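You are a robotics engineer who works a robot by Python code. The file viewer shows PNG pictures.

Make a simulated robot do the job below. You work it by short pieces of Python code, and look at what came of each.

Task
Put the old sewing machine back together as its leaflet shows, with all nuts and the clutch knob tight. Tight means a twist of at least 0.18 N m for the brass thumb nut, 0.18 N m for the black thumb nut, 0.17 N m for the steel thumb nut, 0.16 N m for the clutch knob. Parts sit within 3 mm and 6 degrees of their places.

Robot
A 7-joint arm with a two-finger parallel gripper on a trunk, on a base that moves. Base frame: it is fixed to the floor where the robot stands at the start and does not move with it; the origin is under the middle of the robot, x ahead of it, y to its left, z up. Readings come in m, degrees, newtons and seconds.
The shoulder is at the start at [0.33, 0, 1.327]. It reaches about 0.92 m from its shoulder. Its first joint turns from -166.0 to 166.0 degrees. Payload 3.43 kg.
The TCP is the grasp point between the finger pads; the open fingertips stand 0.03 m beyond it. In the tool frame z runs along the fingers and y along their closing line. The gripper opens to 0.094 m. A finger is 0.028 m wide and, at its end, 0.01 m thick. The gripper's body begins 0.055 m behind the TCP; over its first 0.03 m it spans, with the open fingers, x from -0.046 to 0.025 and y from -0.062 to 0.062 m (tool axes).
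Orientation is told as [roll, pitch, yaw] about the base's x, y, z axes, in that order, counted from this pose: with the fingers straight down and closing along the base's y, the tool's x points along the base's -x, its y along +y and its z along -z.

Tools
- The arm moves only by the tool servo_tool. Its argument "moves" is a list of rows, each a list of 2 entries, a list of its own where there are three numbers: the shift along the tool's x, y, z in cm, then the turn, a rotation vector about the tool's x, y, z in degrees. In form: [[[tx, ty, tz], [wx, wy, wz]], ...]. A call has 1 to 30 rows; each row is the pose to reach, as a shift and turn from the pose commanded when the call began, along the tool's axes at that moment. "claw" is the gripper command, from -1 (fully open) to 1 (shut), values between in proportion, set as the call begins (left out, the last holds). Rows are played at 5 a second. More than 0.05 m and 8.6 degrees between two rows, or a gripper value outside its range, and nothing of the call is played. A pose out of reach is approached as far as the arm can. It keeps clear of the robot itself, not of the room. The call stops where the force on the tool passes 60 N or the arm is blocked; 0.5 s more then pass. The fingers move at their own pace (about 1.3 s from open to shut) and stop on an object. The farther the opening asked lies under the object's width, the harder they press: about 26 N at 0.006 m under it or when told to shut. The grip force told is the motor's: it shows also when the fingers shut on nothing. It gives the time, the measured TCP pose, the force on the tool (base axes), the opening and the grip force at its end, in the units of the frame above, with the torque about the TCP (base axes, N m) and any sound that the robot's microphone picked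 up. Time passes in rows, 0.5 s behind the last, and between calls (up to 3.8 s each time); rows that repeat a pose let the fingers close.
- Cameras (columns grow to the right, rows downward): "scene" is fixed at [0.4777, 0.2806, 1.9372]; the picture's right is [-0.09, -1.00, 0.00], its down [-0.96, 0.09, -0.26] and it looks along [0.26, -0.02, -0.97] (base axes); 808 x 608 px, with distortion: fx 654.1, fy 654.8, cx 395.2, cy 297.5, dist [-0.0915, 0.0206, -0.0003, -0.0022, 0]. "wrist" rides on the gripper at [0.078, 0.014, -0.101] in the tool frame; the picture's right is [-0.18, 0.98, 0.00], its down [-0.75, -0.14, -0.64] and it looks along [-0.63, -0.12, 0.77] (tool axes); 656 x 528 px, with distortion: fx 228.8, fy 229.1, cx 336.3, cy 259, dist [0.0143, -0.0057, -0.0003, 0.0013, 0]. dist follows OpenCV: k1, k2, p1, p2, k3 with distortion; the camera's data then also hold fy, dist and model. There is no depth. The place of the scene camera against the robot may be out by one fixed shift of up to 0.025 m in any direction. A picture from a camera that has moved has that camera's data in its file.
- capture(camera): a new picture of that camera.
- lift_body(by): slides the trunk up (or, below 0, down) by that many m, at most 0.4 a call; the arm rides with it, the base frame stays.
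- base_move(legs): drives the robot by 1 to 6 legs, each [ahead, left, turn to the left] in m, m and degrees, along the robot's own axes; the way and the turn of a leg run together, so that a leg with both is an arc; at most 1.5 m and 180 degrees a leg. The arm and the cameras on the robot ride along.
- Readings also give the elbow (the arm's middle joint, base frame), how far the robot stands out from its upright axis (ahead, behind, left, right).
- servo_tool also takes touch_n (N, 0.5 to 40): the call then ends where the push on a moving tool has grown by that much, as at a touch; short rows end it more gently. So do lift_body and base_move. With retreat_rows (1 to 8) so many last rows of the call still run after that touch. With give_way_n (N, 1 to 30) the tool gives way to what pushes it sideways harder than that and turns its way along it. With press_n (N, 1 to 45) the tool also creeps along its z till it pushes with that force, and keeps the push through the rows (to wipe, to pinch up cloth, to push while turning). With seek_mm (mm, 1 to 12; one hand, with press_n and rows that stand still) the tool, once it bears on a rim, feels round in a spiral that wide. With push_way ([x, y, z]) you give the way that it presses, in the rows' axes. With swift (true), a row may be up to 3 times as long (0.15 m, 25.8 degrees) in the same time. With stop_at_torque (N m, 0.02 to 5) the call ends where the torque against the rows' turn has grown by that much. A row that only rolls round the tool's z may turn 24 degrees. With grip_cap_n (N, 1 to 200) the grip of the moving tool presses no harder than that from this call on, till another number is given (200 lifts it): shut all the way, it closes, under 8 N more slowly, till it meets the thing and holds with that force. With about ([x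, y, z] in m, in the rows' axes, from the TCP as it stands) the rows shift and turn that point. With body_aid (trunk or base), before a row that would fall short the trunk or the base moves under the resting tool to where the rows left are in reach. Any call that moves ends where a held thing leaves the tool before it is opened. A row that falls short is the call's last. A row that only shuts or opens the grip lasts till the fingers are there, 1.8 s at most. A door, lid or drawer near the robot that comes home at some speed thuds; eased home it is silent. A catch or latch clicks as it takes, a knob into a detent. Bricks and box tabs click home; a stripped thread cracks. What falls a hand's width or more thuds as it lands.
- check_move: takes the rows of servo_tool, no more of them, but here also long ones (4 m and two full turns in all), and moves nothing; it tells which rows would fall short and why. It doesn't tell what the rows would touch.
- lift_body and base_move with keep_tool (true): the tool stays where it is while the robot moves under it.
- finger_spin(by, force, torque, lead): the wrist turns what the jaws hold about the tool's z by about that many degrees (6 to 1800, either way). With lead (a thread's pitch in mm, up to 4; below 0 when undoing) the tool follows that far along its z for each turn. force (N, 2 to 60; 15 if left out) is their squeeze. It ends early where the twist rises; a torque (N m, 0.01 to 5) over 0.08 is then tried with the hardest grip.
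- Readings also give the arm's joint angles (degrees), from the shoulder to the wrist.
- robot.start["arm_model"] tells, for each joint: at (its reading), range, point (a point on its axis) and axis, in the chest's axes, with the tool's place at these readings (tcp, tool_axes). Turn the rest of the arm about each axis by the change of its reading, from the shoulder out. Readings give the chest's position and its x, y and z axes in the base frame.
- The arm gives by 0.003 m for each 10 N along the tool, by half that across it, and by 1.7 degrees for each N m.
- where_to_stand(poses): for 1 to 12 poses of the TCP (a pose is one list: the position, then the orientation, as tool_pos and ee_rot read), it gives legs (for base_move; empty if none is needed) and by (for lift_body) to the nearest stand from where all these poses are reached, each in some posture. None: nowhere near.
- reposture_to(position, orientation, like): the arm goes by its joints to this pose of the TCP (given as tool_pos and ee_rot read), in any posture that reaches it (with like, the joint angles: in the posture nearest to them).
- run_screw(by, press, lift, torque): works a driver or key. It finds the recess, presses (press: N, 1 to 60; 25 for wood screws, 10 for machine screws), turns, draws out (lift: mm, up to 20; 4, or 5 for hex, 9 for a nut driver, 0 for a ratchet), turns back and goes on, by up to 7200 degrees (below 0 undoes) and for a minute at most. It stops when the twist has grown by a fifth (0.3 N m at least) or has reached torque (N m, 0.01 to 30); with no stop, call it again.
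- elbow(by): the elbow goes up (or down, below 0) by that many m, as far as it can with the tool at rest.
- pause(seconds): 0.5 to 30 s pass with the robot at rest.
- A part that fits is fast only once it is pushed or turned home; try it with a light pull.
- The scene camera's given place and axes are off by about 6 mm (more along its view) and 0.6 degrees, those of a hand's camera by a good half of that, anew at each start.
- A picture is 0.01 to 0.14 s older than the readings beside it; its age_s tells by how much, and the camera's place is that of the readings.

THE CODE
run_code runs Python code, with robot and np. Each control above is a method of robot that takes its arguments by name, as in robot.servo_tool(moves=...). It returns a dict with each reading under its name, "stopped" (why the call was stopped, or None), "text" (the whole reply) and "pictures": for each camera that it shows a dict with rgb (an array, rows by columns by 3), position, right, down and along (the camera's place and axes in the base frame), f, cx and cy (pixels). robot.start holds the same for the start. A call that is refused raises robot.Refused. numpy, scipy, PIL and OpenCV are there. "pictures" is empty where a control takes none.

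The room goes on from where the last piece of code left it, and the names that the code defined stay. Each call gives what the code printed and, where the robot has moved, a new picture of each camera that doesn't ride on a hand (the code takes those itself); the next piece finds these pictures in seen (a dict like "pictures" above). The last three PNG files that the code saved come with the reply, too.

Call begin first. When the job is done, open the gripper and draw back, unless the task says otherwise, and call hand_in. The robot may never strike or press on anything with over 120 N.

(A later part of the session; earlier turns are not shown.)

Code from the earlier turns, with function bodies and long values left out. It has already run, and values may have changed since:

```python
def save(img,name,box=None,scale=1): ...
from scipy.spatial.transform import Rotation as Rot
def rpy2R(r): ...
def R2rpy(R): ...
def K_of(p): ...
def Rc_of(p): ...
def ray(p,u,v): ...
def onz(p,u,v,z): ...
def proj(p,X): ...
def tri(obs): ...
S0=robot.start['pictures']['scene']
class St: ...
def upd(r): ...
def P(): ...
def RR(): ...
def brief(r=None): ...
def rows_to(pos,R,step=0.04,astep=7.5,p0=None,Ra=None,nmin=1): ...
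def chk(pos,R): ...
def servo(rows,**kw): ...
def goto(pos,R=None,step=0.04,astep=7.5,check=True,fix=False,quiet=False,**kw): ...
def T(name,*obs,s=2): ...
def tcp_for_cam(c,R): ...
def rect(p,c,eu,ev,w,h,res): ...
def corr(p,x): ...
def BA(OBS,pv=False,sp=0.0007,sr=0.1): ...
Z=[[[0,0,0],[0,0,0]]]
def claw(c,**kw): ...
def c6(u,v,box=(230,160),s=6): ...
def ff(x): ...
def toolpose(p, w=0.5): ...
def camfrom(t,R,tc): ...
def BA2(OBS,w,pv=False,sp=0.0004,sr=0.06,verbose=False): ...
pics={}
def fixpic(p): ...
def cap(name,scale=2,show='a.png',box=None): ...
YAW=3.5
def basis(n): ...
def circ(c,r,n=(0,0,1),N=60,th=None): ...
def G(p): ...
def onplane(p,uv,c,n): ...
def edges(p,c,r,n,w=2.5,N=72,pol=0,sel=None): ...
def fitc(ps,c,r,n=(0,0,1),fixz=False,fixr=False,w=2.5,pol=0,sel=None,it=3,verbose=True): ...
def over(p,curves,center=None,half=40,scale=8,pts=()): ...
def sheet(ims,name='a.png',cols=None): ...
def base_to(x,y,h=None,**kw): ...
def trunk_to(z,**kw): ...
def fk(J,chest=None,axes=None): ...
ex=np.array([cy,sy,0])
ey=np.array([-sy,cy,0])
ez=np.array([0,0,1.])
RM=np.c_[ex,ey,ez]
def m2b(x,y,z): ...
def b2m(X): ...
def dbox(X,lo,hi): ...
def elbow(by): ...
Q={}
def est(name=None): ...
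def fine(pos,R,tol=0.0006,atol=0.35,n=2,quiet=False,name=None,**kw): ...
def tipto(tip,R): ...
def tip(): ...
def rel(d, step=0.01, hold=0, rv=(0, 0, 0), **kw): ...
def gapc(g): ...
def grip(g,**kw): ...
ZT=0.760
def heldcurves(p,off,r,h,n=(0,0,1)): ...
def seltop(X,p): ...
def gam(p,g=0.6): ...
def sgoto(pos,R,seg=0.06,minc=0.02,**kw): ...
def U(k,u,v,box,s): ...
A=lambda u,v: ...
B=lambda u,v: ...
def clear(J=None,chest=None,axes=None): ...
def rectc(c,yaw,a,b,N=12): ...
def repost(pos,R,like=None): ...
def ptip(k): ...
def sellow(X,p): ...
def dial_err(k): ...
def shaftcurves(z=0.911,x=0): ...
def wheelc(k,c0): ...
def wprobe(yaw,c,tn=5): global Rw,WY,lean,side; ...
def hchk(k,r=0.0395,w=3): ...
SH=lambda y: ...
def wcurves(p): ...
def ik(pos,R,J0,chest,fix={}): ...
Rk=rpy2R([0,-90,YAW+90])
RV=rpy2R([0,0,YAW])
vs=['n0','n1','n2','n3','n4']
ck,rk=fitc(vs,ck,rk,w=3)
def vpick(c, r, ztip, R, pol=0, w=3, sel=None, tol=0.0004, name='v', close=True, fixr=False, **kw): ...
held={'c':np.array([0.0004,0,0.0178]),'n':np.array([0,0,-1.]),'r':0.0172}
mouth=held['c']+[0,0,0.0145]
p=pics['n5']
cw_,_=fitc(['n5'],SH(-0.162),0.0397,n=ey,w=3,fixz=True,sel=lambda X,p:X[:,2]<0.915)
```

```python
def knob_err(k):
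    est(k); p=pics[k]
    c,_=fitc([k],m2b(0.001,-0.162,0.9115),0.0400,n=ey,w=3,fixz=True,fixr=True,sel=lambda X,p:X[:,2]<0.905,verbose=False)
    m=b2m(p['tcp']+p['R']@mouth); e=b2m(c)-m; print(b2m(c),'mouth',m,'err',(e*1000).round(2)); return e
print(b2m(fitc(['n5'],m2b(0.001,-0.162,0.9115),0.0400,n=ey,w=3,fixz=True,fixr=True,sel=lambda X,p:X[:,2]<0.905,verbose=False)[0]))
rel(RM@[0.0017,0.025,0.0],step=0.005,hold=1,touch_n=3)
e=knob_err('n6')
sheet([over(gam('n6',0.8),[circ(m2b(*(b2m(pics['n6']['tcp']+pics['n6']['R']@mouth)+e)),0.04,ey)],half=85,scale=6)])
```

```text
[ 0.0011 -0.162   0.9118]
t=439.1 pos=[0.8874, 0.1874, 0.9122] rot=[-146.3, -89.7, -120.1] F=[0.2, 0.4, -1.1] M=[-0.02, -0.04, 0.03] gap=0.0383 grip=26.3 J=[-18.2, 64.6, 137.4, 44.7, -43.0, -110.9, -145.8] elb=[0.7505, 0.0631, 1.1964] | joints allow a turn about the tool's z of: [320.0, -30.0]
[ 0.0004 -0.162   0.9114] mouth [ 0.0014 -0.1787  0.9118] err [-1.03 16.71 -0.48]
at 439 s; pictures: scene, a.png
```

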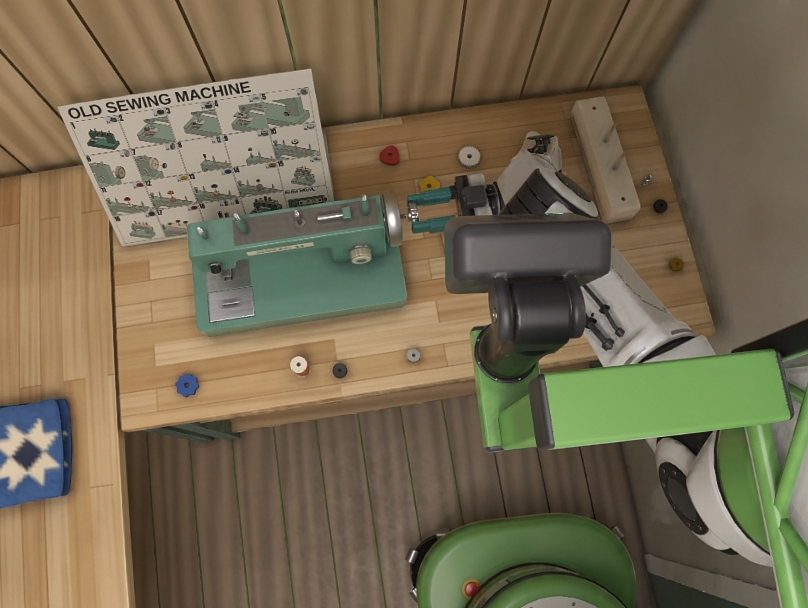

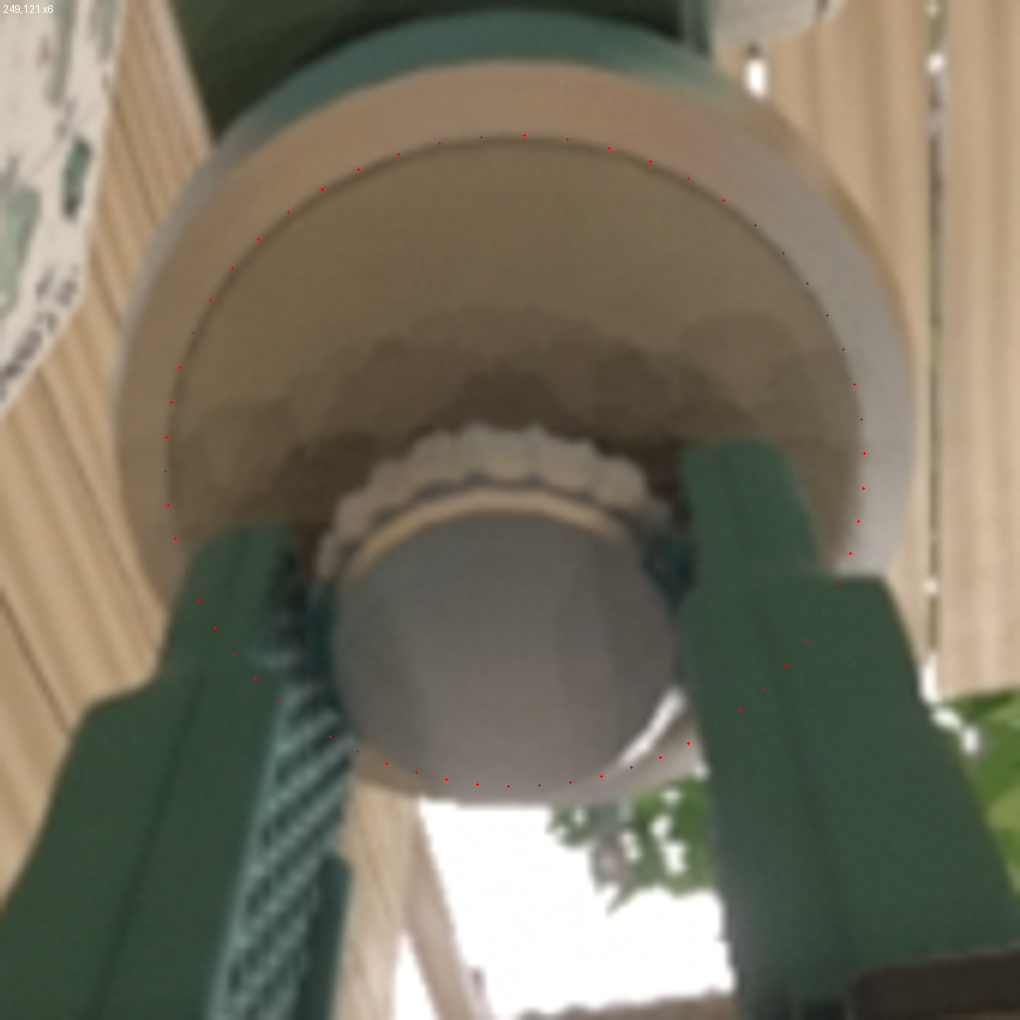

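```python
rel(RM@[-0.0007,0.002,-0.0001],hold=1,touch_n=3); e=knob_err('n7')
r=rel(ey*0.012,step=0.0007,touch_n=3); e=knob_err('n8')
```

```text
t=439.8 pos=[0.8861, 0.1883, 0.9123] rot=[-144.1, -89.8, -122.3] F=[0.1, -1.0, -2.3] M=[0.01, 0.01, -0.02] gap=0.0383 grip=26.6 J=[-18.5, 64.6, 137.5, 45.2, -42.9, -111.0, -146.1] elb=[0.7456, 0.0704, 1.1974] | joints allow a turn about the tool's z of: [320.0, -30.0]
[ 0.0006 -0.162   0.9116] mouth [ 0.     -0.1771  0.9119] err [ 0.54 15.08 -0.27]
t=443.5 pos=[0.8864, 0.1985, 0.9127] rot=[-156.2, -89.7, -110.2] F=[-2.1, -0.5, -0.3] M=[0.0, 0.04, 0.05] gap=0.0383 grip=26.5 J=[-19.5, 64.7, 137.8, 45.1, -42.4, -110.4, -145.8] elb=[0.7484, 0.0731, 1.1967] STOP:stopped in row 16: the force on the tool changed by as much as was asked; the commanded pose now lies on the row's line, as far along as the tool got | joints allow a turn about the tool's z of: [320.0, -30.0] | stopped in row 16: the force on the tool changed by as much as was asked; the commanded pose now lies on the row's line, as far along as the tool got
[ 0.0006 -0.162   0.9119] mouth [ 0.0004 -0.167   0.9127] err [ 0.15  5.   -0.83]
at 443 s; pictures: scene
```

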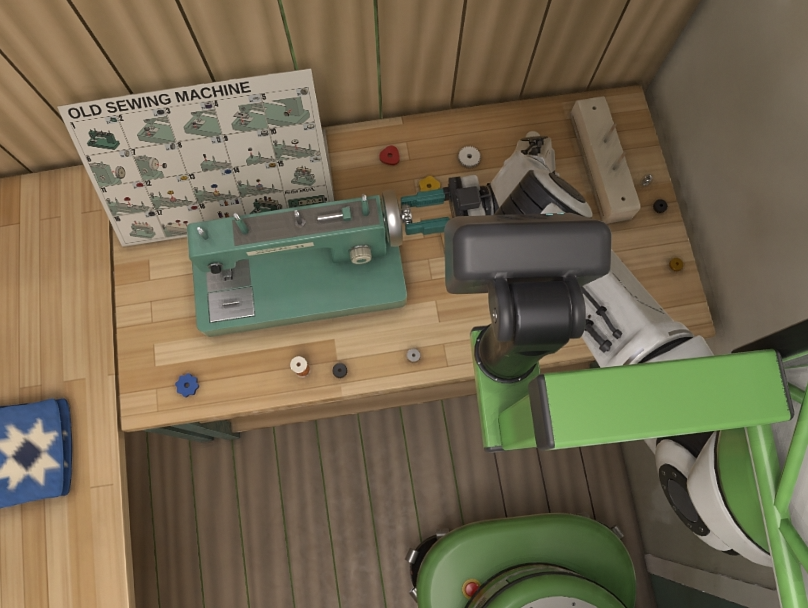

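```python
def roll(deg,step=20,**kw):
    n=int(np.ceil(abs(deg)/step)); rows=[[[0,0,0],[0,0,float(deg*i/n)]] for i in range(1,n+1)]
    r=servo(rows,**kw); brief(r); return r
print(b2m(tip()))
r=roll(120,step=10,press_n=5,stop_at_torque=0.25); print(b2m(tip()),clear())
if not r['stopped']:
    r=roll(120,step=10,press_n=5,stop_at_torque=0.25); print(b2m(tip()),clear())
```

```text
[-0.0004 -0.1704  0.9128]
t=446.3 pos=[0.8878, 0.1999, 0.9128] rot=[90.2, 30.0, 3.3] F=[3.3, -4.5, 0.4] M=[-0.14, -0.03, 0.04] gap=0.0383 grip=26.2 J=[-16.9, 66.0, 143.9, 44.4, -49.6, -107.6, -27.7] elb=[0.7535, 0.0622, 1.2028] | joints allow a turn about the tool's z of: [200.0, -150.0]
[ 0.0013 -0.169   0.9129] {'mach': 0.09, 'leaf': 0.255, 'back': 0.178, 'right': 0.279, 'table': 0.09}
t=449.1 pos=[0.8863, 0.1994, 0.9111] rot=[-90.0, 29.9, -176.8] F=[-3.0, -4.8, -0.2] M=[-0.08, -0.03, 0.04] gap=0.0381 grip=26.4 J=[-15.4, 66.8, 147.6, 44.1, -54.2, -105.9, 91.4] elb=[0.7534, 0.0563, 1.2052] | joints allow a turn about the tool's z of: [80.0, -270.0]
[-0.0002 -0.1694  0.9111] {'mach': 0.09, 'leaf': 0.255, 'back': 0.178, 'right': 0.28, 'table': 0.091}
at 449 s; pictures: scene
```

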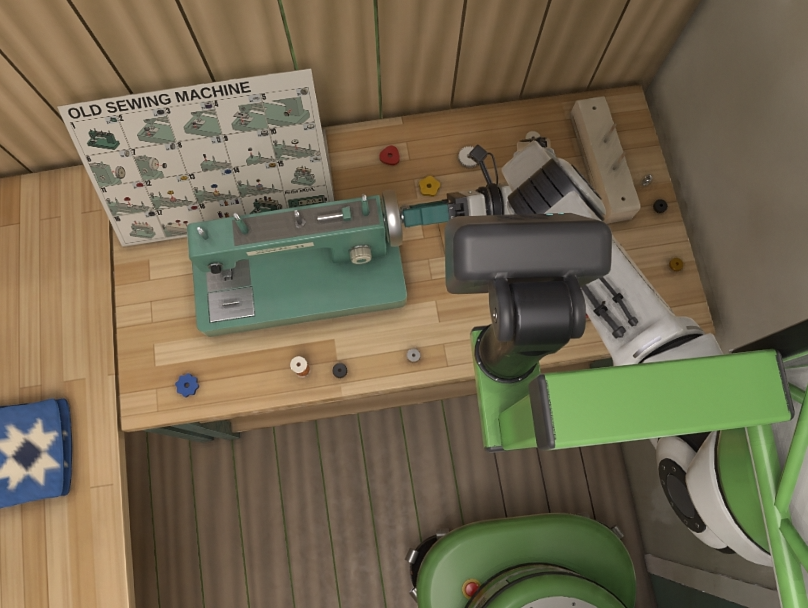

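```python
r=rel(-ey*0.002,step=0.001,hold=3); print(b2m(tip()))
r=rel(-ey*0.002,step=0.001,hold=3); print(b2m(tip()))
```

```text
t=450.1 pos=[0.8864, 0.1995, 0.9111] rot=[-90.4, 29.8, -176.9] F=[-3.0, -1.0, 2.0] M=[-0.09, -0.05, 0.02] gap=0.0381 grip=25.9 J=[-17.2, 66.0, 143.6, 44.7, -49.2, -107.9, 92.5] elb=[0.7535, 0.0606, 1.1993] | mean force: [-2.8, -1.83, 1.15] | joints allow a turn about the tool's z of: [80.0, -270.0]
[-0.0002 -0.1694  0.9113]
t=451.2 pos=[0.8865, 0.1995, 0.9112] rot=[-90.2, 29.7, -176.7] F=[-3.0, 3.2, -0.6] M=[-0.01, -0.03, 0.04] gap=0.0378 grip=26.3 J=[-18.3, 65.2, 140.7, 44.7, -45.7, -109.0, 93.6] elb=[0.7476, 0.067, 1.1989] | mean force: [-3.29, 2.71, -0.62] | joints allow a turn about the tool's z of: [80.0, -270.0]
[-0.0001 -0.1694  0.9113]
at 451 s; pictures: scene
```

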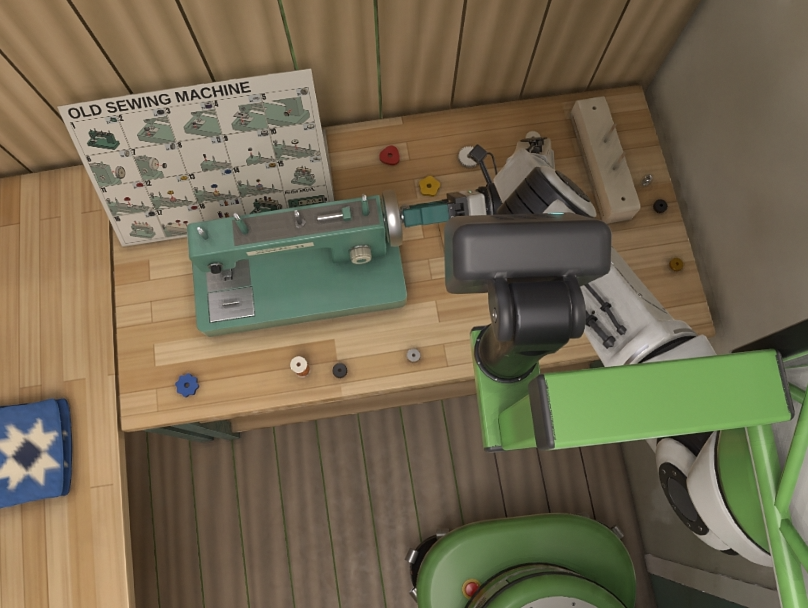

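```python
rel(ey*0.0012-ex*0.0004,hold=2)
grip(0.047)
roll(-120,step=20)
print(b2m(tip()))
r=upd(robot.finger_spin(by=1800,force=15,torque=0.24,lead=1.25)); print(r['text']); print(b2m(tip()),clear())
est('n9'); save(gam('n9',0.8)['rgb'],'a.png',(220,100,460,330),4)
```

```text
t=451.9 pos=[0.8864, 0.1995, 0.9112] rot=[-90.2, 29.8, -176.8] F=[-1.1, 0.6, -2.2] M=[0.01, -0.01, 0.05] gap=0.0378 grip=25.8 J=[-18.4, 65.3, 140.7, 44.9, -45.7, -109.0, 93.4] elb=[0.7531, 0.0666, 1.2004] | mean force: [-1.3, 0.74, -0.85] | joints allow a turn about the tool's z of: [80.0, -270.0]
t=453.5 pos=[0.8861, 0.1995, 0.912] rot=[-90.2, 29.8, -176.8] F=[-0.9, 0.6, -0.3] M=[0.02, -0.04, -0.03] gap=0.0468 grip=0.0 J=[-18.3, 65.3, 140.7, 44.9, -45.7, -109.1, 93.4] elb=[0.7531, 0.0666, 1.2004] | mean force: [-0.2, 0.56, -0.88] | joints allow a turn about the tool's z of: [80.0, -270.0]
t=455.3 pos=[0.8859, 0.1991, 0.9117] rot=[90.2, 30.1, 3.5] F=[0.7, 1.1, -0.7] M=[0.0, -0.01, 0.01] gap=0.0468 grip=0.0 J=[-24.7, 61.3, 126.4, 47.8, -26.7, -114.8, -21.0] elb=[0.7323, 0.0917, 1.1869] | joints allow a turn about the tool's z of: [200.0, -150.0]
[-0.0007 -0.1697  0.9118]
time_s: 517.0
tool_pos: [0.8872, 0.2027, 0.9121]
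ee_rot: [-90.4, 56.8, -177.3]
contact_force: [0.6, 0.2, -0.3]
mean force: [-0.03, -0.08, 0.28]
moment: [0.02, 0.03, -0.02]
finger_gap: 0.0608
grip_force: 0.1
joint angles: [-23.8, 62.1, 129.1, 47.1, -30.0, -113.5, 70.9]
elbow: [0.737, 0.0873, 1.188]
trunk travel left (down, up): [-0.578, 0.032]
robot x, y, heading: [0.1056, -0.011, 0.1]
stands out: [0.898, 0.45, 0.336, 0.324]
chest position: [0.4359, -0.012, 1.3824]
chest axes: [[1.0, 0.0014, -0.0002], [-0.0014, 1.0, -0.0001], [0.0002, 0.0001, 1.0]]
fingers rolled: 839.0
strokes: 7
stopped: the twist at the wrist rose to the torque asked for
[ 0.001  -0.1662  0.9122] {'mach': 0.086, 'leaf': 0.25, 'back': 0.181, 'right': 0.284, 'table': 0.089}
at 517 s; pictures: scene, a.png
```

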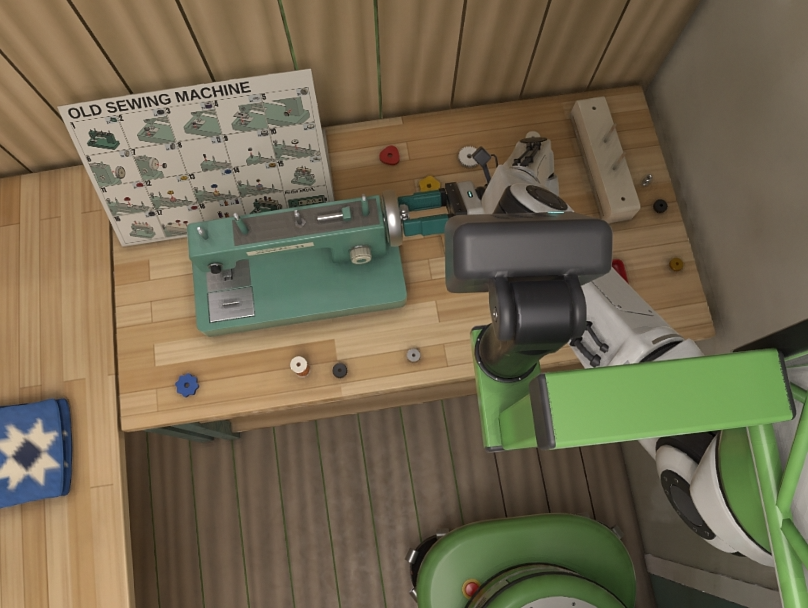

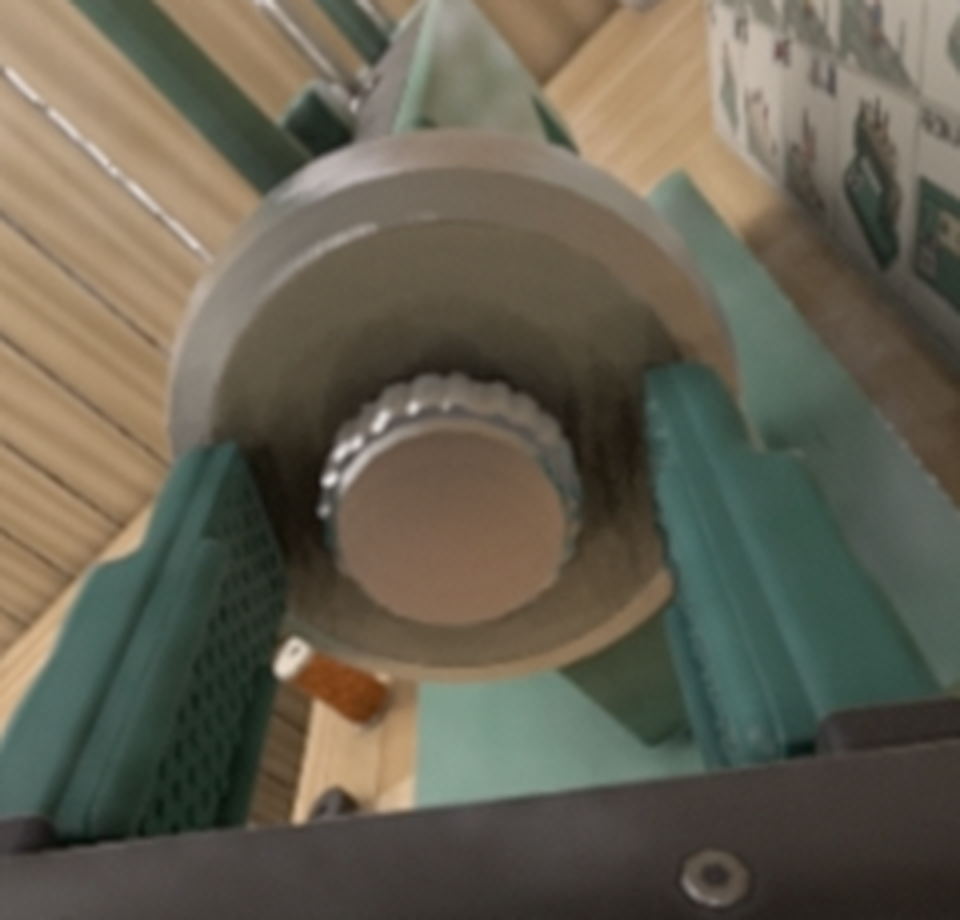

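```python
def twist_test(limit=0.22,maxdeg=6,step=0.4):
    r=servo(Z*3,claw=1); R1=RR(); m0=np.array(r['moment'])@R1[:,2]; print('gap',r['finger_gap'],'m0',round(m0,3),'F',r['contact_force'])
    tot=0; log=[]
    while tot<maxdeg:
        r=servo([[[0,0,0],[0,0,step]]]*2); tot+=step
        ms=[np.array(r['moment'])@RR()[:,2]]+[np.array(upd(robot.pause(seconds=0.5))['moment'])@RR()[:,2] for _ in range(2)]
        a=Rot.from_matrix(R1.T@RR()).as_rotvec(degrees=True)[2]; log.append((round(tot,1),round(a,1),round(-np.mean(ms),3)))
        if 'heard' in r: print(r['heard'])
        if -np.mean(ms)>limit: break
    print(log); return log
log=twist_test()
grip(0.056)
```

```text
gap 0.0366 m0 0.018 F [-0.6, -0.1, 1.9]
[(0.4, 0.1, 0.219), (0.8, 0.2, 0.218), (1.2, 0.7, 0.274)]
t=523.9 pos=[0.8873, 0.2028, 0.9124] rot=[-90.2, 55.5, -176.9] F=[0.4, 0.4, 0.7] M=[0.01, -0.03, -0.02] gap=0.0556 grip=0.0 J=[-23.8, 62.3, 129.1, 47.2, -30.2, -113.5, 72.2] elb=[0.7376, 0.0926, 1.1897] | mean force: [-0.23, -0.04, 1.2] | joints allow a turn about the tool's z of: [100.0, -240.0]
at 524 s; pictures: scene
```

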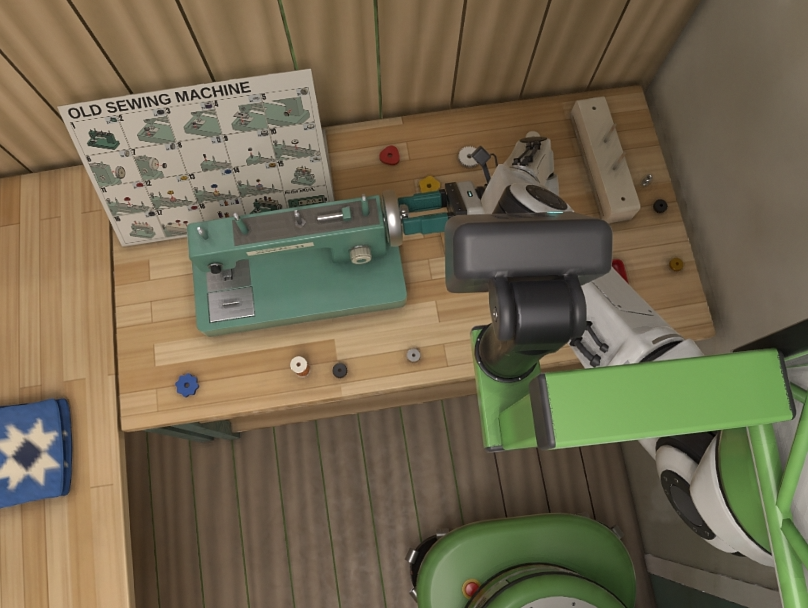

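```python
rel(-ey*0.04,step=0.008)
a=Rot.from_matrix(RR().T@Rk).as_rotvec(degrees=True)[2]; a=a-360 if a>0 else a; print(a)
roll(a+20,step=20)
sgoto([0.888,0.14,0.925],[0,-70,YAW+85],seg=0.015)
sgoto([0.887,0.13,0.95],[0,-45,YAW+85],seg=0.02)
sgoto([0.885,0.13,1.0],[0,0,YAW+60],seg=0.04); claw(-1)
sgoto([0.87,0.19,1.01],[0,0,YAW],seg=0.04); est('n10')
save(gam('n10',0.8)['rgb'],'a.png',(300,130,460,260),6)
base_to(0.14,-0.005,keep_tool=True)
sgoto([0.86,-0.05,1.0],[0,0,YAW],seg=0.06)
sgoto([0.90,-0.21,0.97],[0,0,YAW],seg=0.05); cap('q0',show='b.png')
```

```text
t=525.2 pos=[0.8895, 0.1646, 0.9134] rot=[-90.3, 55.5, -176.9] F=[-1.0, -1.3, -0.2] M=[0.01, 0.0, -0.02] gap=0.0556 grip=0.1 J=[-18.8, 61.6, 128.2, 45.3, -33.1, -115.5, 71.5] elb=[0.7419, 0.0619, 1.1849] | joints allow a turn about the tool's z of: [100.0, -240.0]
-214.49965326690514
t=527.7 pos=[0.8895, 0.1642, 0.9131] rot=[90.9, -70.3, 2.3] F=[0.5, -0.2, 0.5] M=[-0.02, 0.01, -0.03] gap=0.0556 grip=0.0 J=[-18.2, 62.1, 129.6, 45.3, -34.9, -115.1, -123.8] elb=[0.7439, 0.061, 1.1882] | joints allow a turn about the tool's z of: [300.0, -40.0]
t=529.3 pos=[0.8888, 0.141, 0.9247] rot=[-0.9, -70.2, 89.8] F=[0.2, 0.6, -0.3] M=[-0.01, 0.03, 0.0] gap=0.0556 grip=0.0 J=[-31.0, 68.8, 122.2, 70.7, -35.3, -111.9, -145.2] elb=[0.7425, 0.136, 1.2321] | joints allow a turn about the tool's z of: [320.0, -30.0]
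{'mach': 0.14, 'leaf': 0.264, 'back': 0.195, 'right': 0.234, 'table': 0.156}
t=530.9 pos=[0.8861, 0.1296, 0.9499] rot=[-0.5, -44.9, 88.5] F=[0.3, 0.1, -0.3] M=[0.02, -0.01, 0.0] gap=0.0556 grip=0.1 J=[-44.5, 74.4, 114.4, 86.7, -45.1, -100.2, -141.2] elb=[0.7095, 0.2097, 1.2709] | joints allow a turn about the tool's z of: [320.0, -50.0]
{'mach': 0.14, 'leaf': 0.259, 'back': 0.198, 'right': 0.268, 'table': 0.232}
t=533.2 pos=[0.8833, 0.1302, 0.9995] rot=[0.1, 0.0, 63.9] F=[1.1, 0.7, -0.3] M=[0.02, -0.02, 0.02] gap=0.0556 grip=0.1 J=[-66.1, 76.0, 102.6, 90.2, -75.6, -78.0, -91.1] elb=[0.614, 0.3002, 1.2855] | joints allow a turn about the tool's z of: [190.0, -100.0]
{'mach': 0.137, 'leaf': 0.206, 'back': 0.204, 'right': 0.287, 'table': 0.321}
t=537.0 pos=[0.8685, 0.1892, 1.0091] rot=[0.2, 0.4, 3.4] F=[-0.3, 0.0, 0.5] M=[0.02, 0.0, -0.03] gap=0.0933 grip=0.0 J=[-71.5, 80.6, 106.5, 88.5, -80.7, -73.9, -23.1] elb=[0.5821, 0.3231, 1.3106] | joints allow a turn about the tool's z of: [80.0, -150.0]
{'mach': 0.1, 'leaf': 0.183, 'back': 0.222, 'right': 0.287, 'table': 0.33}
t=538.5 pos=[0.8691, 0.189, 1.0092] rot=[0.2, 0.4, 3.6] F=[-0.3, -1.2, -0.7] M=[0.0, 0.0, 0.0] gap=0.0933 grip=0.1 J=[-75.8, 80.8, 107.6, 96.0, -78.6, -74.1, -26.7] elb=[0.5919, 0.3396, 1.315]
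[0.1412, -0.0112, 0.2] [0.4691, -0.0065, 1.3849] [0.806, 0.45, 0.413, 0.329]
t=542.3 pos=[0.858, -0.0507, 0.9979] rot=[0.0, -0.2, 3.6] F=[-0.9, -0.2, 0.2] M=[-0.01, 0.02, -0.01] gap=0.0933 grip=0.1 J=[-50.4, 74.3, 105.6, 106.6, -70.1, -80.0, -63.6] elb=[0.7211, 0.2452, 1.2735] | joints allow a turn about the tool's z of: [240.0, -130.0]
{'mach': 0.184, 'leaf': 0.266, 'back': 0.219, 'right': 0.235, 'table': 0.32}
t=545.5 pos=[0.8976, -0.2114, 0.9687] rot=[0.0, 0.0, 3.6] F=[-0.1, -0.2, -0.8] M=[-0.02, 0.04, -0.01] gap=0.0933 grip=0.1 J=[-23.7, 68.2, 98.8, 86.8, -68.4, -80.6, -70.2] elb=[0.7995, 0.0971, 1.2433] | joints allow a turn about the tool's z of: [240.0, -130.0]
{'mach': 0.225, 'leaf': 0.316, 'back': 0.186, 'right': 0.074, 'table': 0.29}
at 545 s; pictures: scene, a.png, b.png
```

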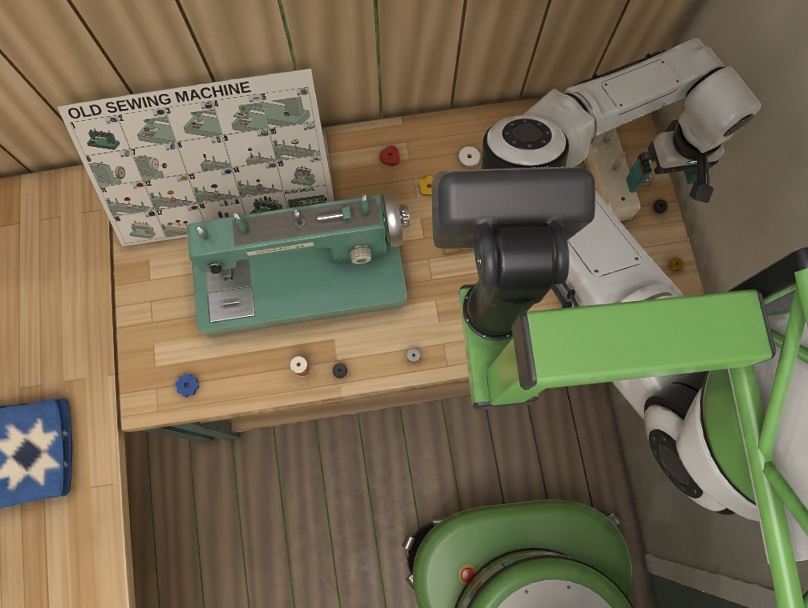

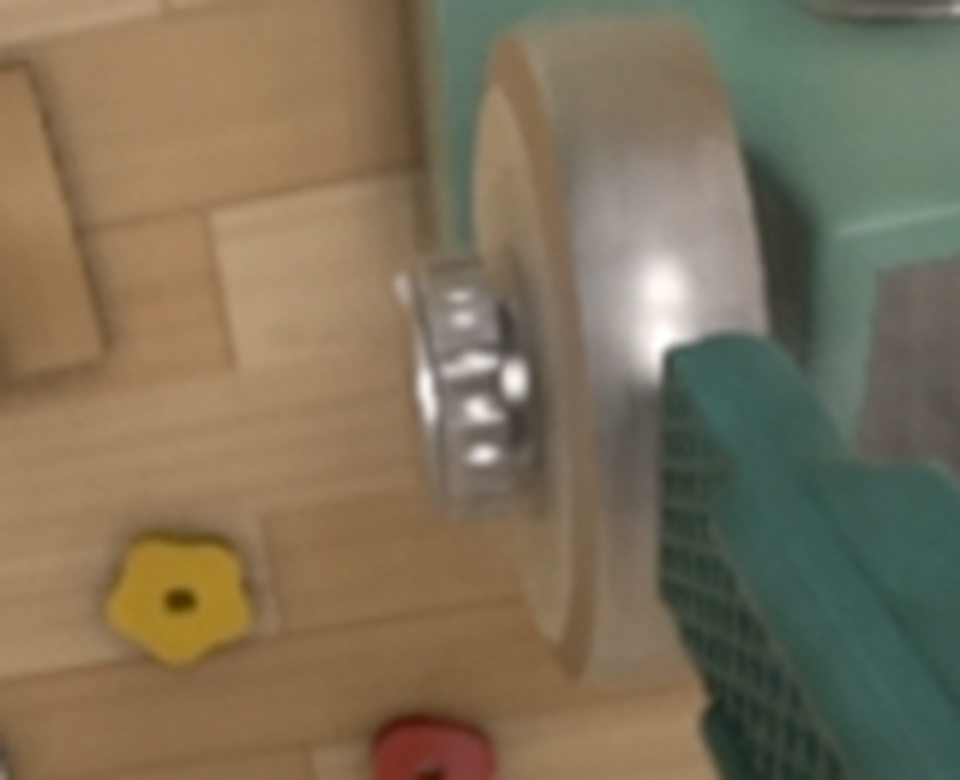

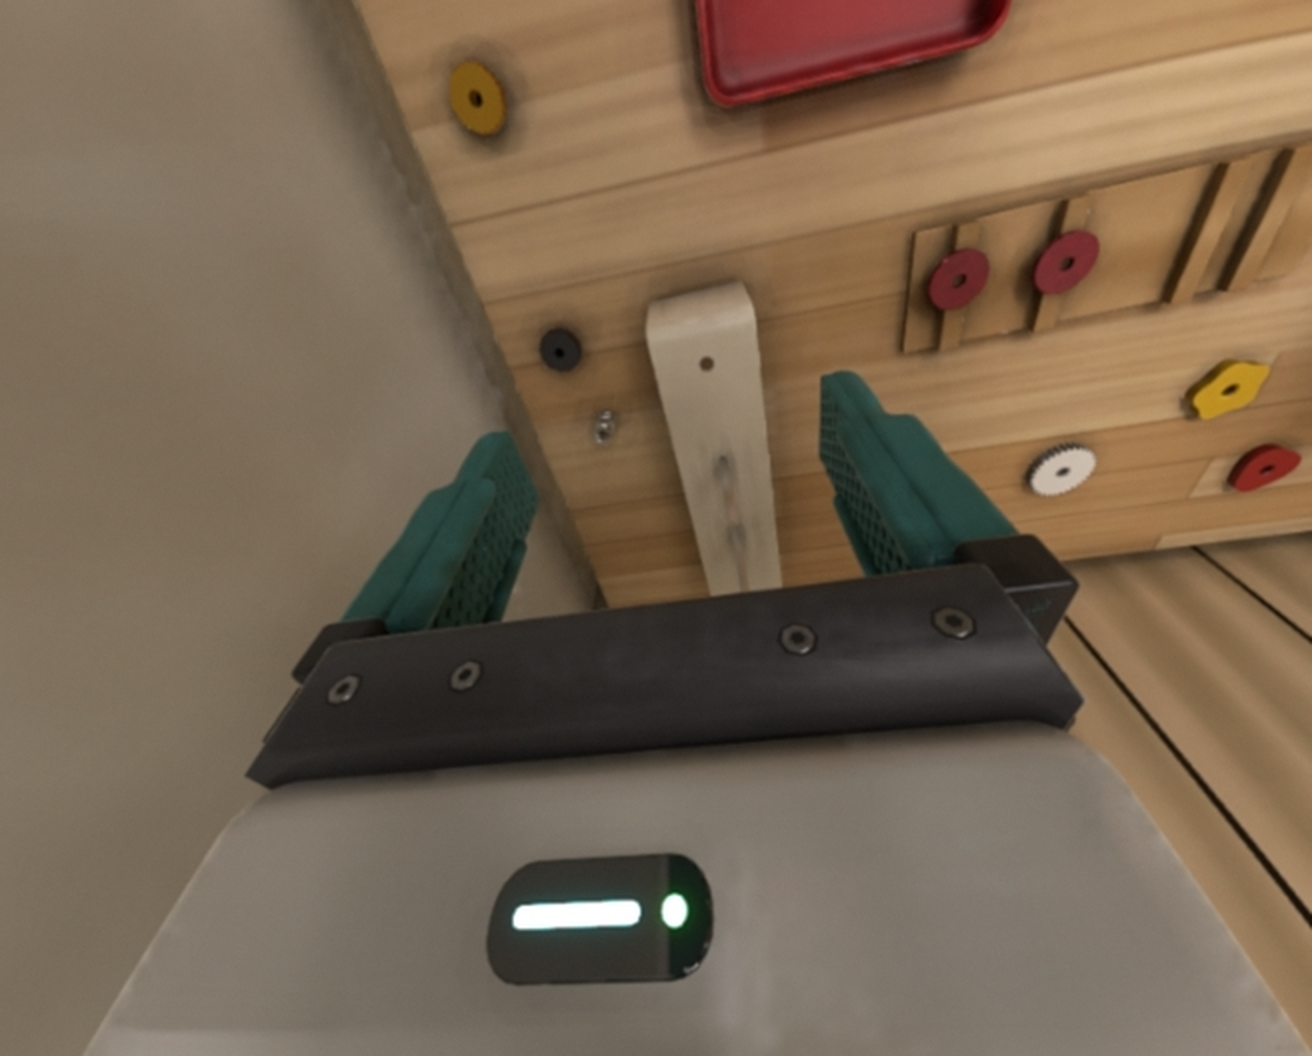

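```python
def vline(obs):
    A=[];b=[]
    for k,u,v in obs:
        p=G(k); o,d=ray(p,(u+.5)/2-.5,(v+.5)/2-.5) if k is not S0 else ray(p,u,v); n=np.array([-d[1],d[0]]); n/=np.linalg.norm(n); A.append(n); b.append(n@o[:2])
    x=np.linalg.lstsq(np.array(A),np.array(b),rcond=None)[0]; print(x,b2m([*x,0]),(np.array(A)@x-b).round(4)); return x
vline([('r1',283,488),('r1',100,700),('r2',210,478),('r2',100,660),('o3',200,550),('o3',50,760),('q0',596,603),('d1',190,505),('d1',245,780),('c0',135,668)])
Q['bn2']=T('bn2',('q0',559,352),('o1',552,440),('r0',101,345))
Q['brass']=T('brass',('q0',475,98),('o1',490,307),('o2',57,349))
Q['spring']=T('spring',('q0',603,435),('o1',586,493),('r0',184,431))
Q['covN']=T('covN',('q0',707,364),('r0',175,346),('o1',646,453),('o2',216,472))
Q['pinN']=T('pinN',('d1',71,574),('r0',187,516),('c2',48,746))
Q['pinF']=T('pinF',('r0',287,594),('r1',143,431),('d1',165,561))
for k in ('bn2','brass','spring','covN','covF','pinN','pinF'): print(k,b2m(Q[k]))
print(b2m(onz(pics['q0'],455/2,226/2,ZT)),b2m(onz(pics['q0'],570/2,510/2,ZT)))
sheet([over(k,[[Q['spring']]],half=20,scale=12) for k in ('q0','o1','r0')])
```

```text
[ 1.2034 -0.3306] [ 0.2838 -0.7478  0.    ] [-0.0046  0.0192 -0.0035  0.0004 -0.0001 -0.0082 -0.0001 -0.0051  0.002
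 -0.0002]
bn2 [ 0.9196 -0.285   0.7721] [[-0.2, -0.9], [0.1, 0.6], [0.3, -0.0]]
brass [ 0.7992 -0.2923  0.7684] [[-0.1, -0.2], [-0.1, -0.5], [0.4, 0.5]]
spring [ 0.9744 -0.2669  0.7864] [[-0.3, -0.5], [0.2, 0.5], [0.1, -0.2]]
covN [ 0.9222 -0.193   0.8166] [[-0.5, -0.2], [-0.9, 0.3], [0.4, 0.0], [0.4, -0.1]]
pinN [ 0.9982 -0.1722  0.883 ] [[17.9, -0.9], [21.6, 10.2], [-26.3, -1.4]]
pinF [ 1.0433 -0.1769  0.8814] [[0.5, -0.1], [0.4, 0.3], [-0.5, 0.2]]
bn2 [ 0.0032 -0.685   0.7721]
brass [-0.1174 -0.6849  0.7684]
spring [ 0.0591 -0.6702  0.7864]
covN [ 0.0115 -0.5933  0.8166]
covF [ 0.2073 -0.5824  0.8202]
pinN [ 0.0887 -0.5772  0.883 ]
pinF [ 0.1334 -0.5847  0.8814]
[-0.0701 -0.7226  0.76  ] [ 0.1394 -0.7249  0.76  ]
at 545 s; pictures: a.png
```

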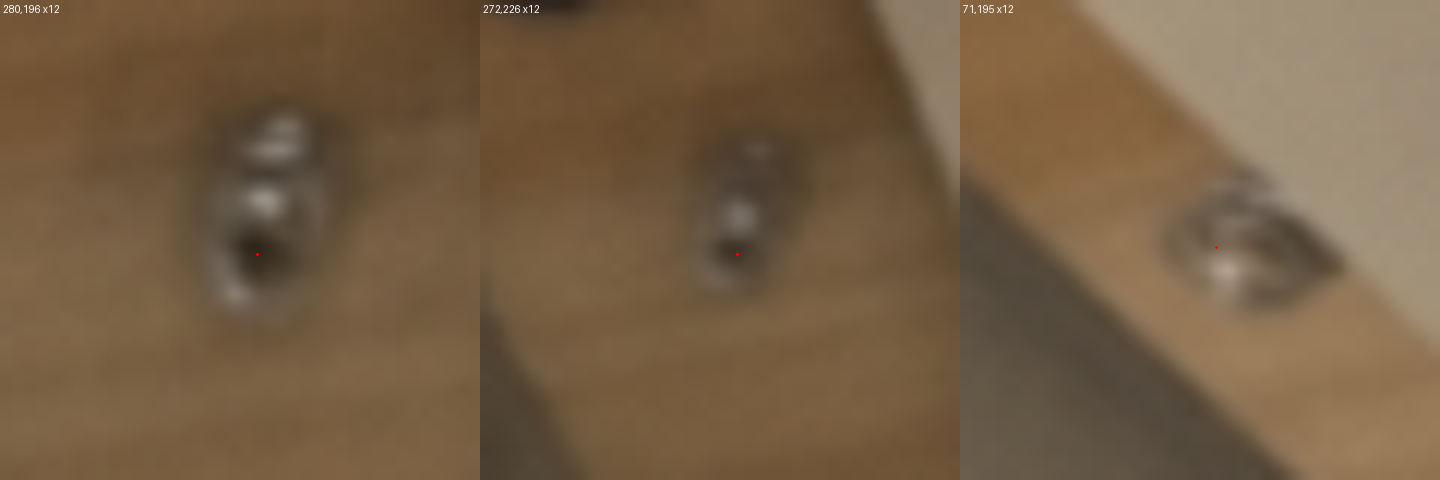

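```python
def boxpts(lo,hi,d=0.008):
    ax_=[np.linspace(l,h,max(2,int((h-l)/d)+1)) for l,h in zip(lo,hi)]; return np.stack(np.meshgrid(*ax_),-1).reshape(-1,3)
def handpts(gap):
    g=gap/2
    body=np.vstack([boxpts([-.046,-.062,-.085],[.025,.062,-.055]),boxpts([-.046,-.06,-.135],[.04,.06,-.085]),boxpts([.055,-.005,-.125],[.10,.035,-.085])])
    f=np.vstack([boxpts([-.014,g,-.055],[.014,g+.02,.015],.005),boxpts([-.014,g,.015],[.014,g+.01,.03],.005)]); f=np.vstack([f,f*[1,-1,1]])
    return body,f
OB={'cover':([-.012,-.622,.76],[.232,-.553,.82]),'pinN':([.074,-.593,.8],[.081,-.586,.883]),'pinF':([.130,-.589,.8],[.137,-.582,.883]),'wall':([-1,-1,0],[1,-.745,2]),'back':([.283,-1,0],[1,1,2]),'tray':([-.2,-.6,.76],[-.1,-.45,.785]),'purple':([.150,-.469,.76],[.182,-.437,.813])}
def hclear(pos,R,gap,obs=None):
    R=rpy2R(R) if np.ndim(R)==1 else R
    body,f=handpts(gap); S=b2m(np.vstack([body,f])@R.T+pos)
    w=b2m(np.array([pos-R[:,2]*z for z in (0.14,0.17,0.205)]))
    obs=OB if obs is None else obs
    return {k:round(float(min(dbox(S,*obs[k]).min(),dbox(w,*obs[k]).min()-0.06)),3) for k in obs}
for yw in (3.5,-5,-12,-20):
    for pt_ in (-20,-28,-35):
        R=rpy2R([0,pt_,yw]); print(yw,pt_,hclear(tipto([0.9744,-0.2669,0.774],R),R,0.03))
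```

```text
3.5 -20 {'cover': 0.013, 'pinN': 0.015, 'pinF': 0.06, 'wall': 0.013, 'back': 0.21, 'tray': 0.077, 'purple': 0.169}
3.5 -28 {'cover': 0.013, 'pinN': 0.021, 'pinF': 0.073, 'wall': 0.013, 'back': 0.212, 'tray': 0.059, 'purple': 0.176}
3.5 -35 {'cover': 0.009, 'pinN': 0.03, 'pinF': 0.082, 'wall': 0.013, 'back': 0.212, 'tray': 0.045, 'purple': 0.182}
-5 -20 {'cover': 0.009, 'pinN': 0.017, 'pinF': 0.053, 'wall': 0.011, 'back': 0.201, 'tray': 0.073, 'purple': 0.167}
-5 -28 {'cover': 0.008, 'pinN': 0.017, 'pinF': 0.064, 'wall': 0.013, 'back': 0.208, 'tray': 0.052, 'purple': 0.172}
-5 -35 {'cover': 0.006, 'pinN': 0.022, 'pinF': 0.075, 'wall': 0.015, 'back': 0.209, 'tray': 0.034, 'purple': 0.176}
-12 -20 {'cover': 0.006, 'pinN': 0.016, 'pinF': 0.048, 'wall': 0.011, 'back': 0.194, 'tray': 0.074, 'purple': 0.167}
-12 -28 {'cover': 0.004, 'pinN': 0.016, 'pinF': 0.058, 'wall': 0.015, 'back': 0.205, 'tray': 0.053, 'purple': 0.17}
-12 -35 {'cover': 0.002, 'pinN': 0.017, 'pinF': 0.068, 'wall': 0.018, 'back': 0.206, 'tray': 0.035, 'purple': 0.172}
-20 -20 {'cover': 0.004, 'pinN': 0.015, 'pinF': 0.045, 'wall': 0.012, 'back': 0.186, 'tray': 0.075, 'purple': 0.166}
-20 -28 {'cover': 0.0, 'pinN': 0.015, 'pinF': 0.052, 'wall': 0.018, 'back': 0.199, 'tray': 0.054, 'purple': 0.167}
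-20 -35 {'cover': 0.0, 'pinN': 0.015, 'pinF': 0.06, 'wall': 0.022, 'back': 0.203, 'tray': 0.037, 'purple': 0.168}
at 545 s; pictures: none, as the robot has not moved
```

```python
R20=rpy2R([0,-20,YAW]); grip(0.032)
base_to(0.20,-0.005,keep_tool=True)
sp=Q['spring'].copy()
sgoto(tipto([sp[0]-0.02,sp[1]+0.012,0.90],R20),R20,seg=0.03,minc=0.005,touch_n=5); est('g0')
sgoto(tipto([sp[0]-0.015,sp[1]+0.002,0.83],R20),R20,seg=0.03,minc=0.005,touch_n=4); est('g1')
sheet([over(k,[[sp]],half=25,scale=12) for k in ('g0','g1')])
save(pics['g1']['rgb'],'b.png',scale=2)
```

```text
t=546.8 pos=[0.8991, -0.2111, 0.9703] rot=[0.3, 0.0, 3.6] F=[-0.5, -0.1, -0.4] M=[0.03, -0.04, -0.01] gap=0.0314 grip=0.1 J=[-23.4, 68.1, 98.7, 86.5, -68.3, -80.8, -70.1] elb=[0.7962, 0.0936, 1.2446] | mean force: [0.24, 0.3, -0.1] | joints allow a turn about the tool's z of: [240.0, -130.0]
t=548.8 pos=[0.898, -0.2115, 0.9698] rot=[0.3, 0.0, 3.6] F=[0.7, 0.5, 0.7] M=[0.01, -0.03, 0.0] gap=0.0314 grip=0.0 J=[-25.2, 67.1, 101.5, 97.4, -65.6, -82.6, -79.8] elb=[0.8471, 0.1098, 1.2363]
[0.198, -0.0003, 0.2] [0.527, -0.0013, 1.385] [0.807, 0.45, 0.33, 0.332]
t=553.3 pos=[0.9441, -0.2539, 0.9282] rot=[0.2, -19.9, 3.6] F=[0.3, -0.5, -0.2] M=[-0.01, -0.03, -0.01] gap=0.0314 grip=0.1 J=[-15.9, 65.8, 103.9, 92.7, -44.3, -78.1, -90.2] elb=[0.8601, 0.0556, 1.2247] | joints allow a turn about the tool's z of: [290.0, -130.0]
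{'mach': 0.23, 'leaf': 0.309, 'back': 0.204, 'right': 0.028, 'table': 0.24}
t=558.3 pos=[0.951, -0.2655, 0.8592] rot=[-0.2, -20.0, 3.3] F=[0.3, -0.6, -0.5] M=[-0.02, -0.05, 0.03] gap=0.0314 grip=0.0 J=[-12.3, 60.1, 105.7, 81.6, -40.1, -70.3, -88.3] elb=[0.8438, 0.0329, 1.1909] | joints allow a turn about the tool's z of: [280.0, -130.0]
{'mach': 0.215, 'leaf': 0.319, 'back': 0.208, 'right': 0.019, 'table': 0.171}
at 558 s; pictures: scene, a.png, b.png
```

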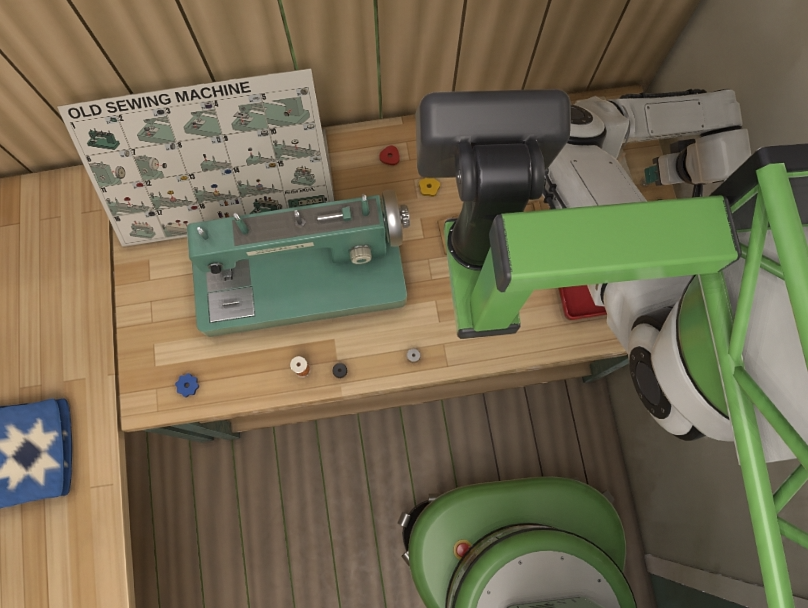

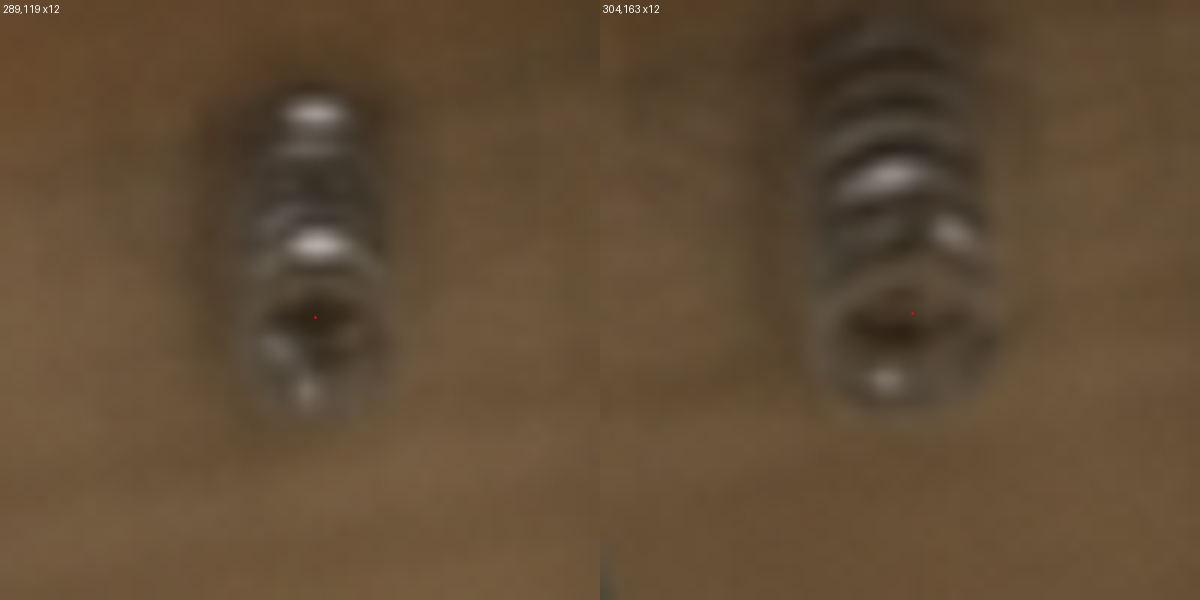

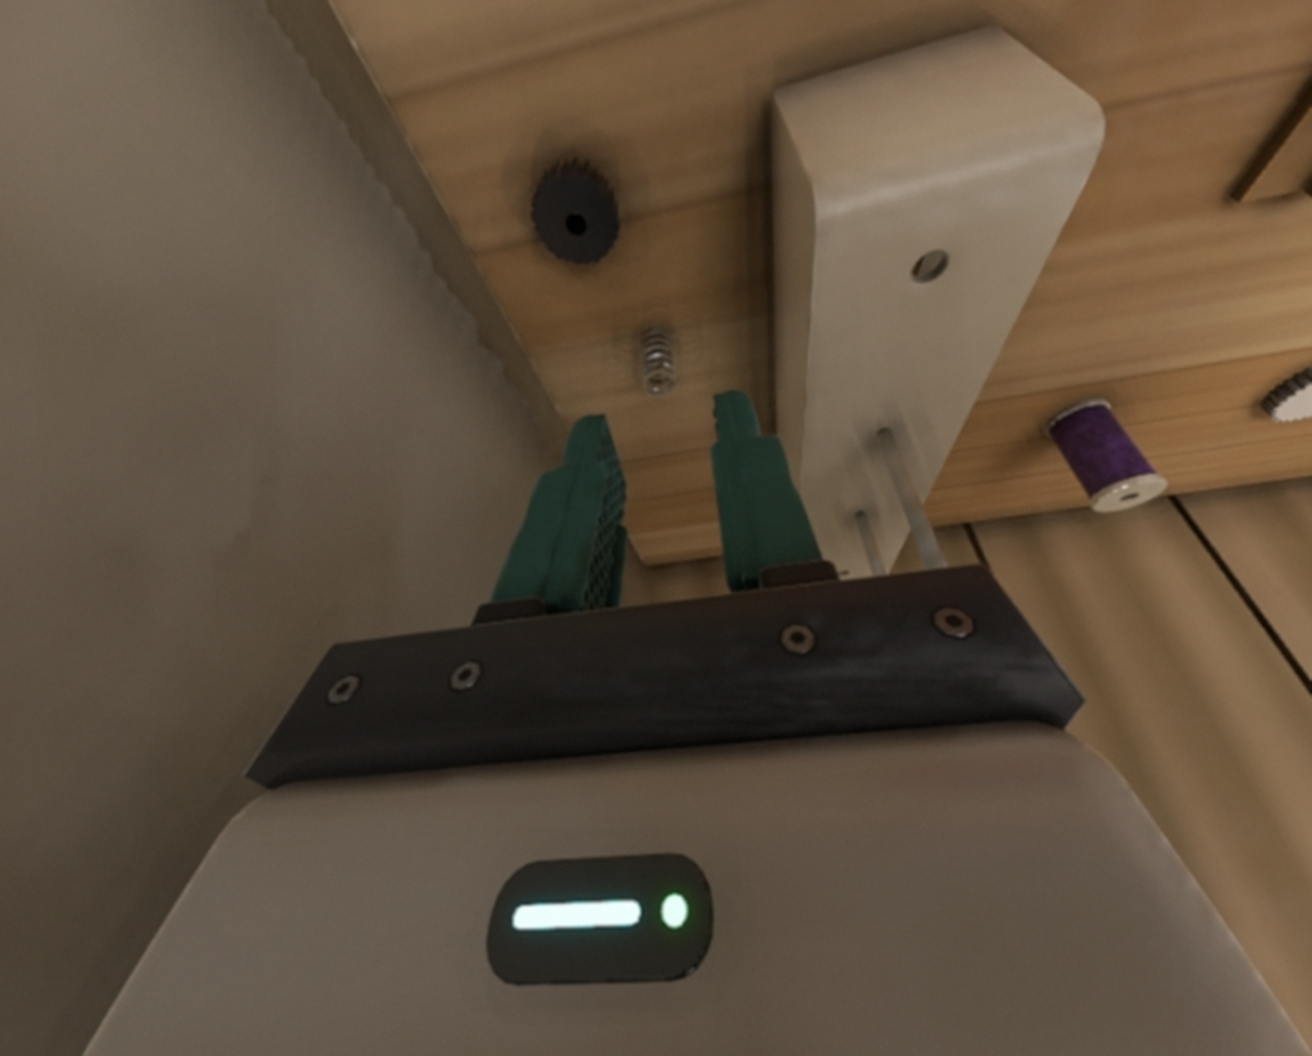

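```python
X=T('sp',U('g0',316,335,(289,119),12),U('g1',304,337,(304,163),12),U('q0',258,262,(280,196),12),U('r0',1232-960,255,(71,195),12))
sheet([over(k,[circ(X,0.0068,N=24),circ([*X[:2],ZT],0.0068,N=24)],center=X-[0,0,0.012],half=28,scale=10) for k in ('g0','g1','q0')])
```

```text
sp [ 0.9761 -0.2673  0.7858] [[-0.2, -0.2], [0.5, -0.8], [-0.1, 0.3], [-0.1, 0.3]]
at 558 s; pictures: a.png
```

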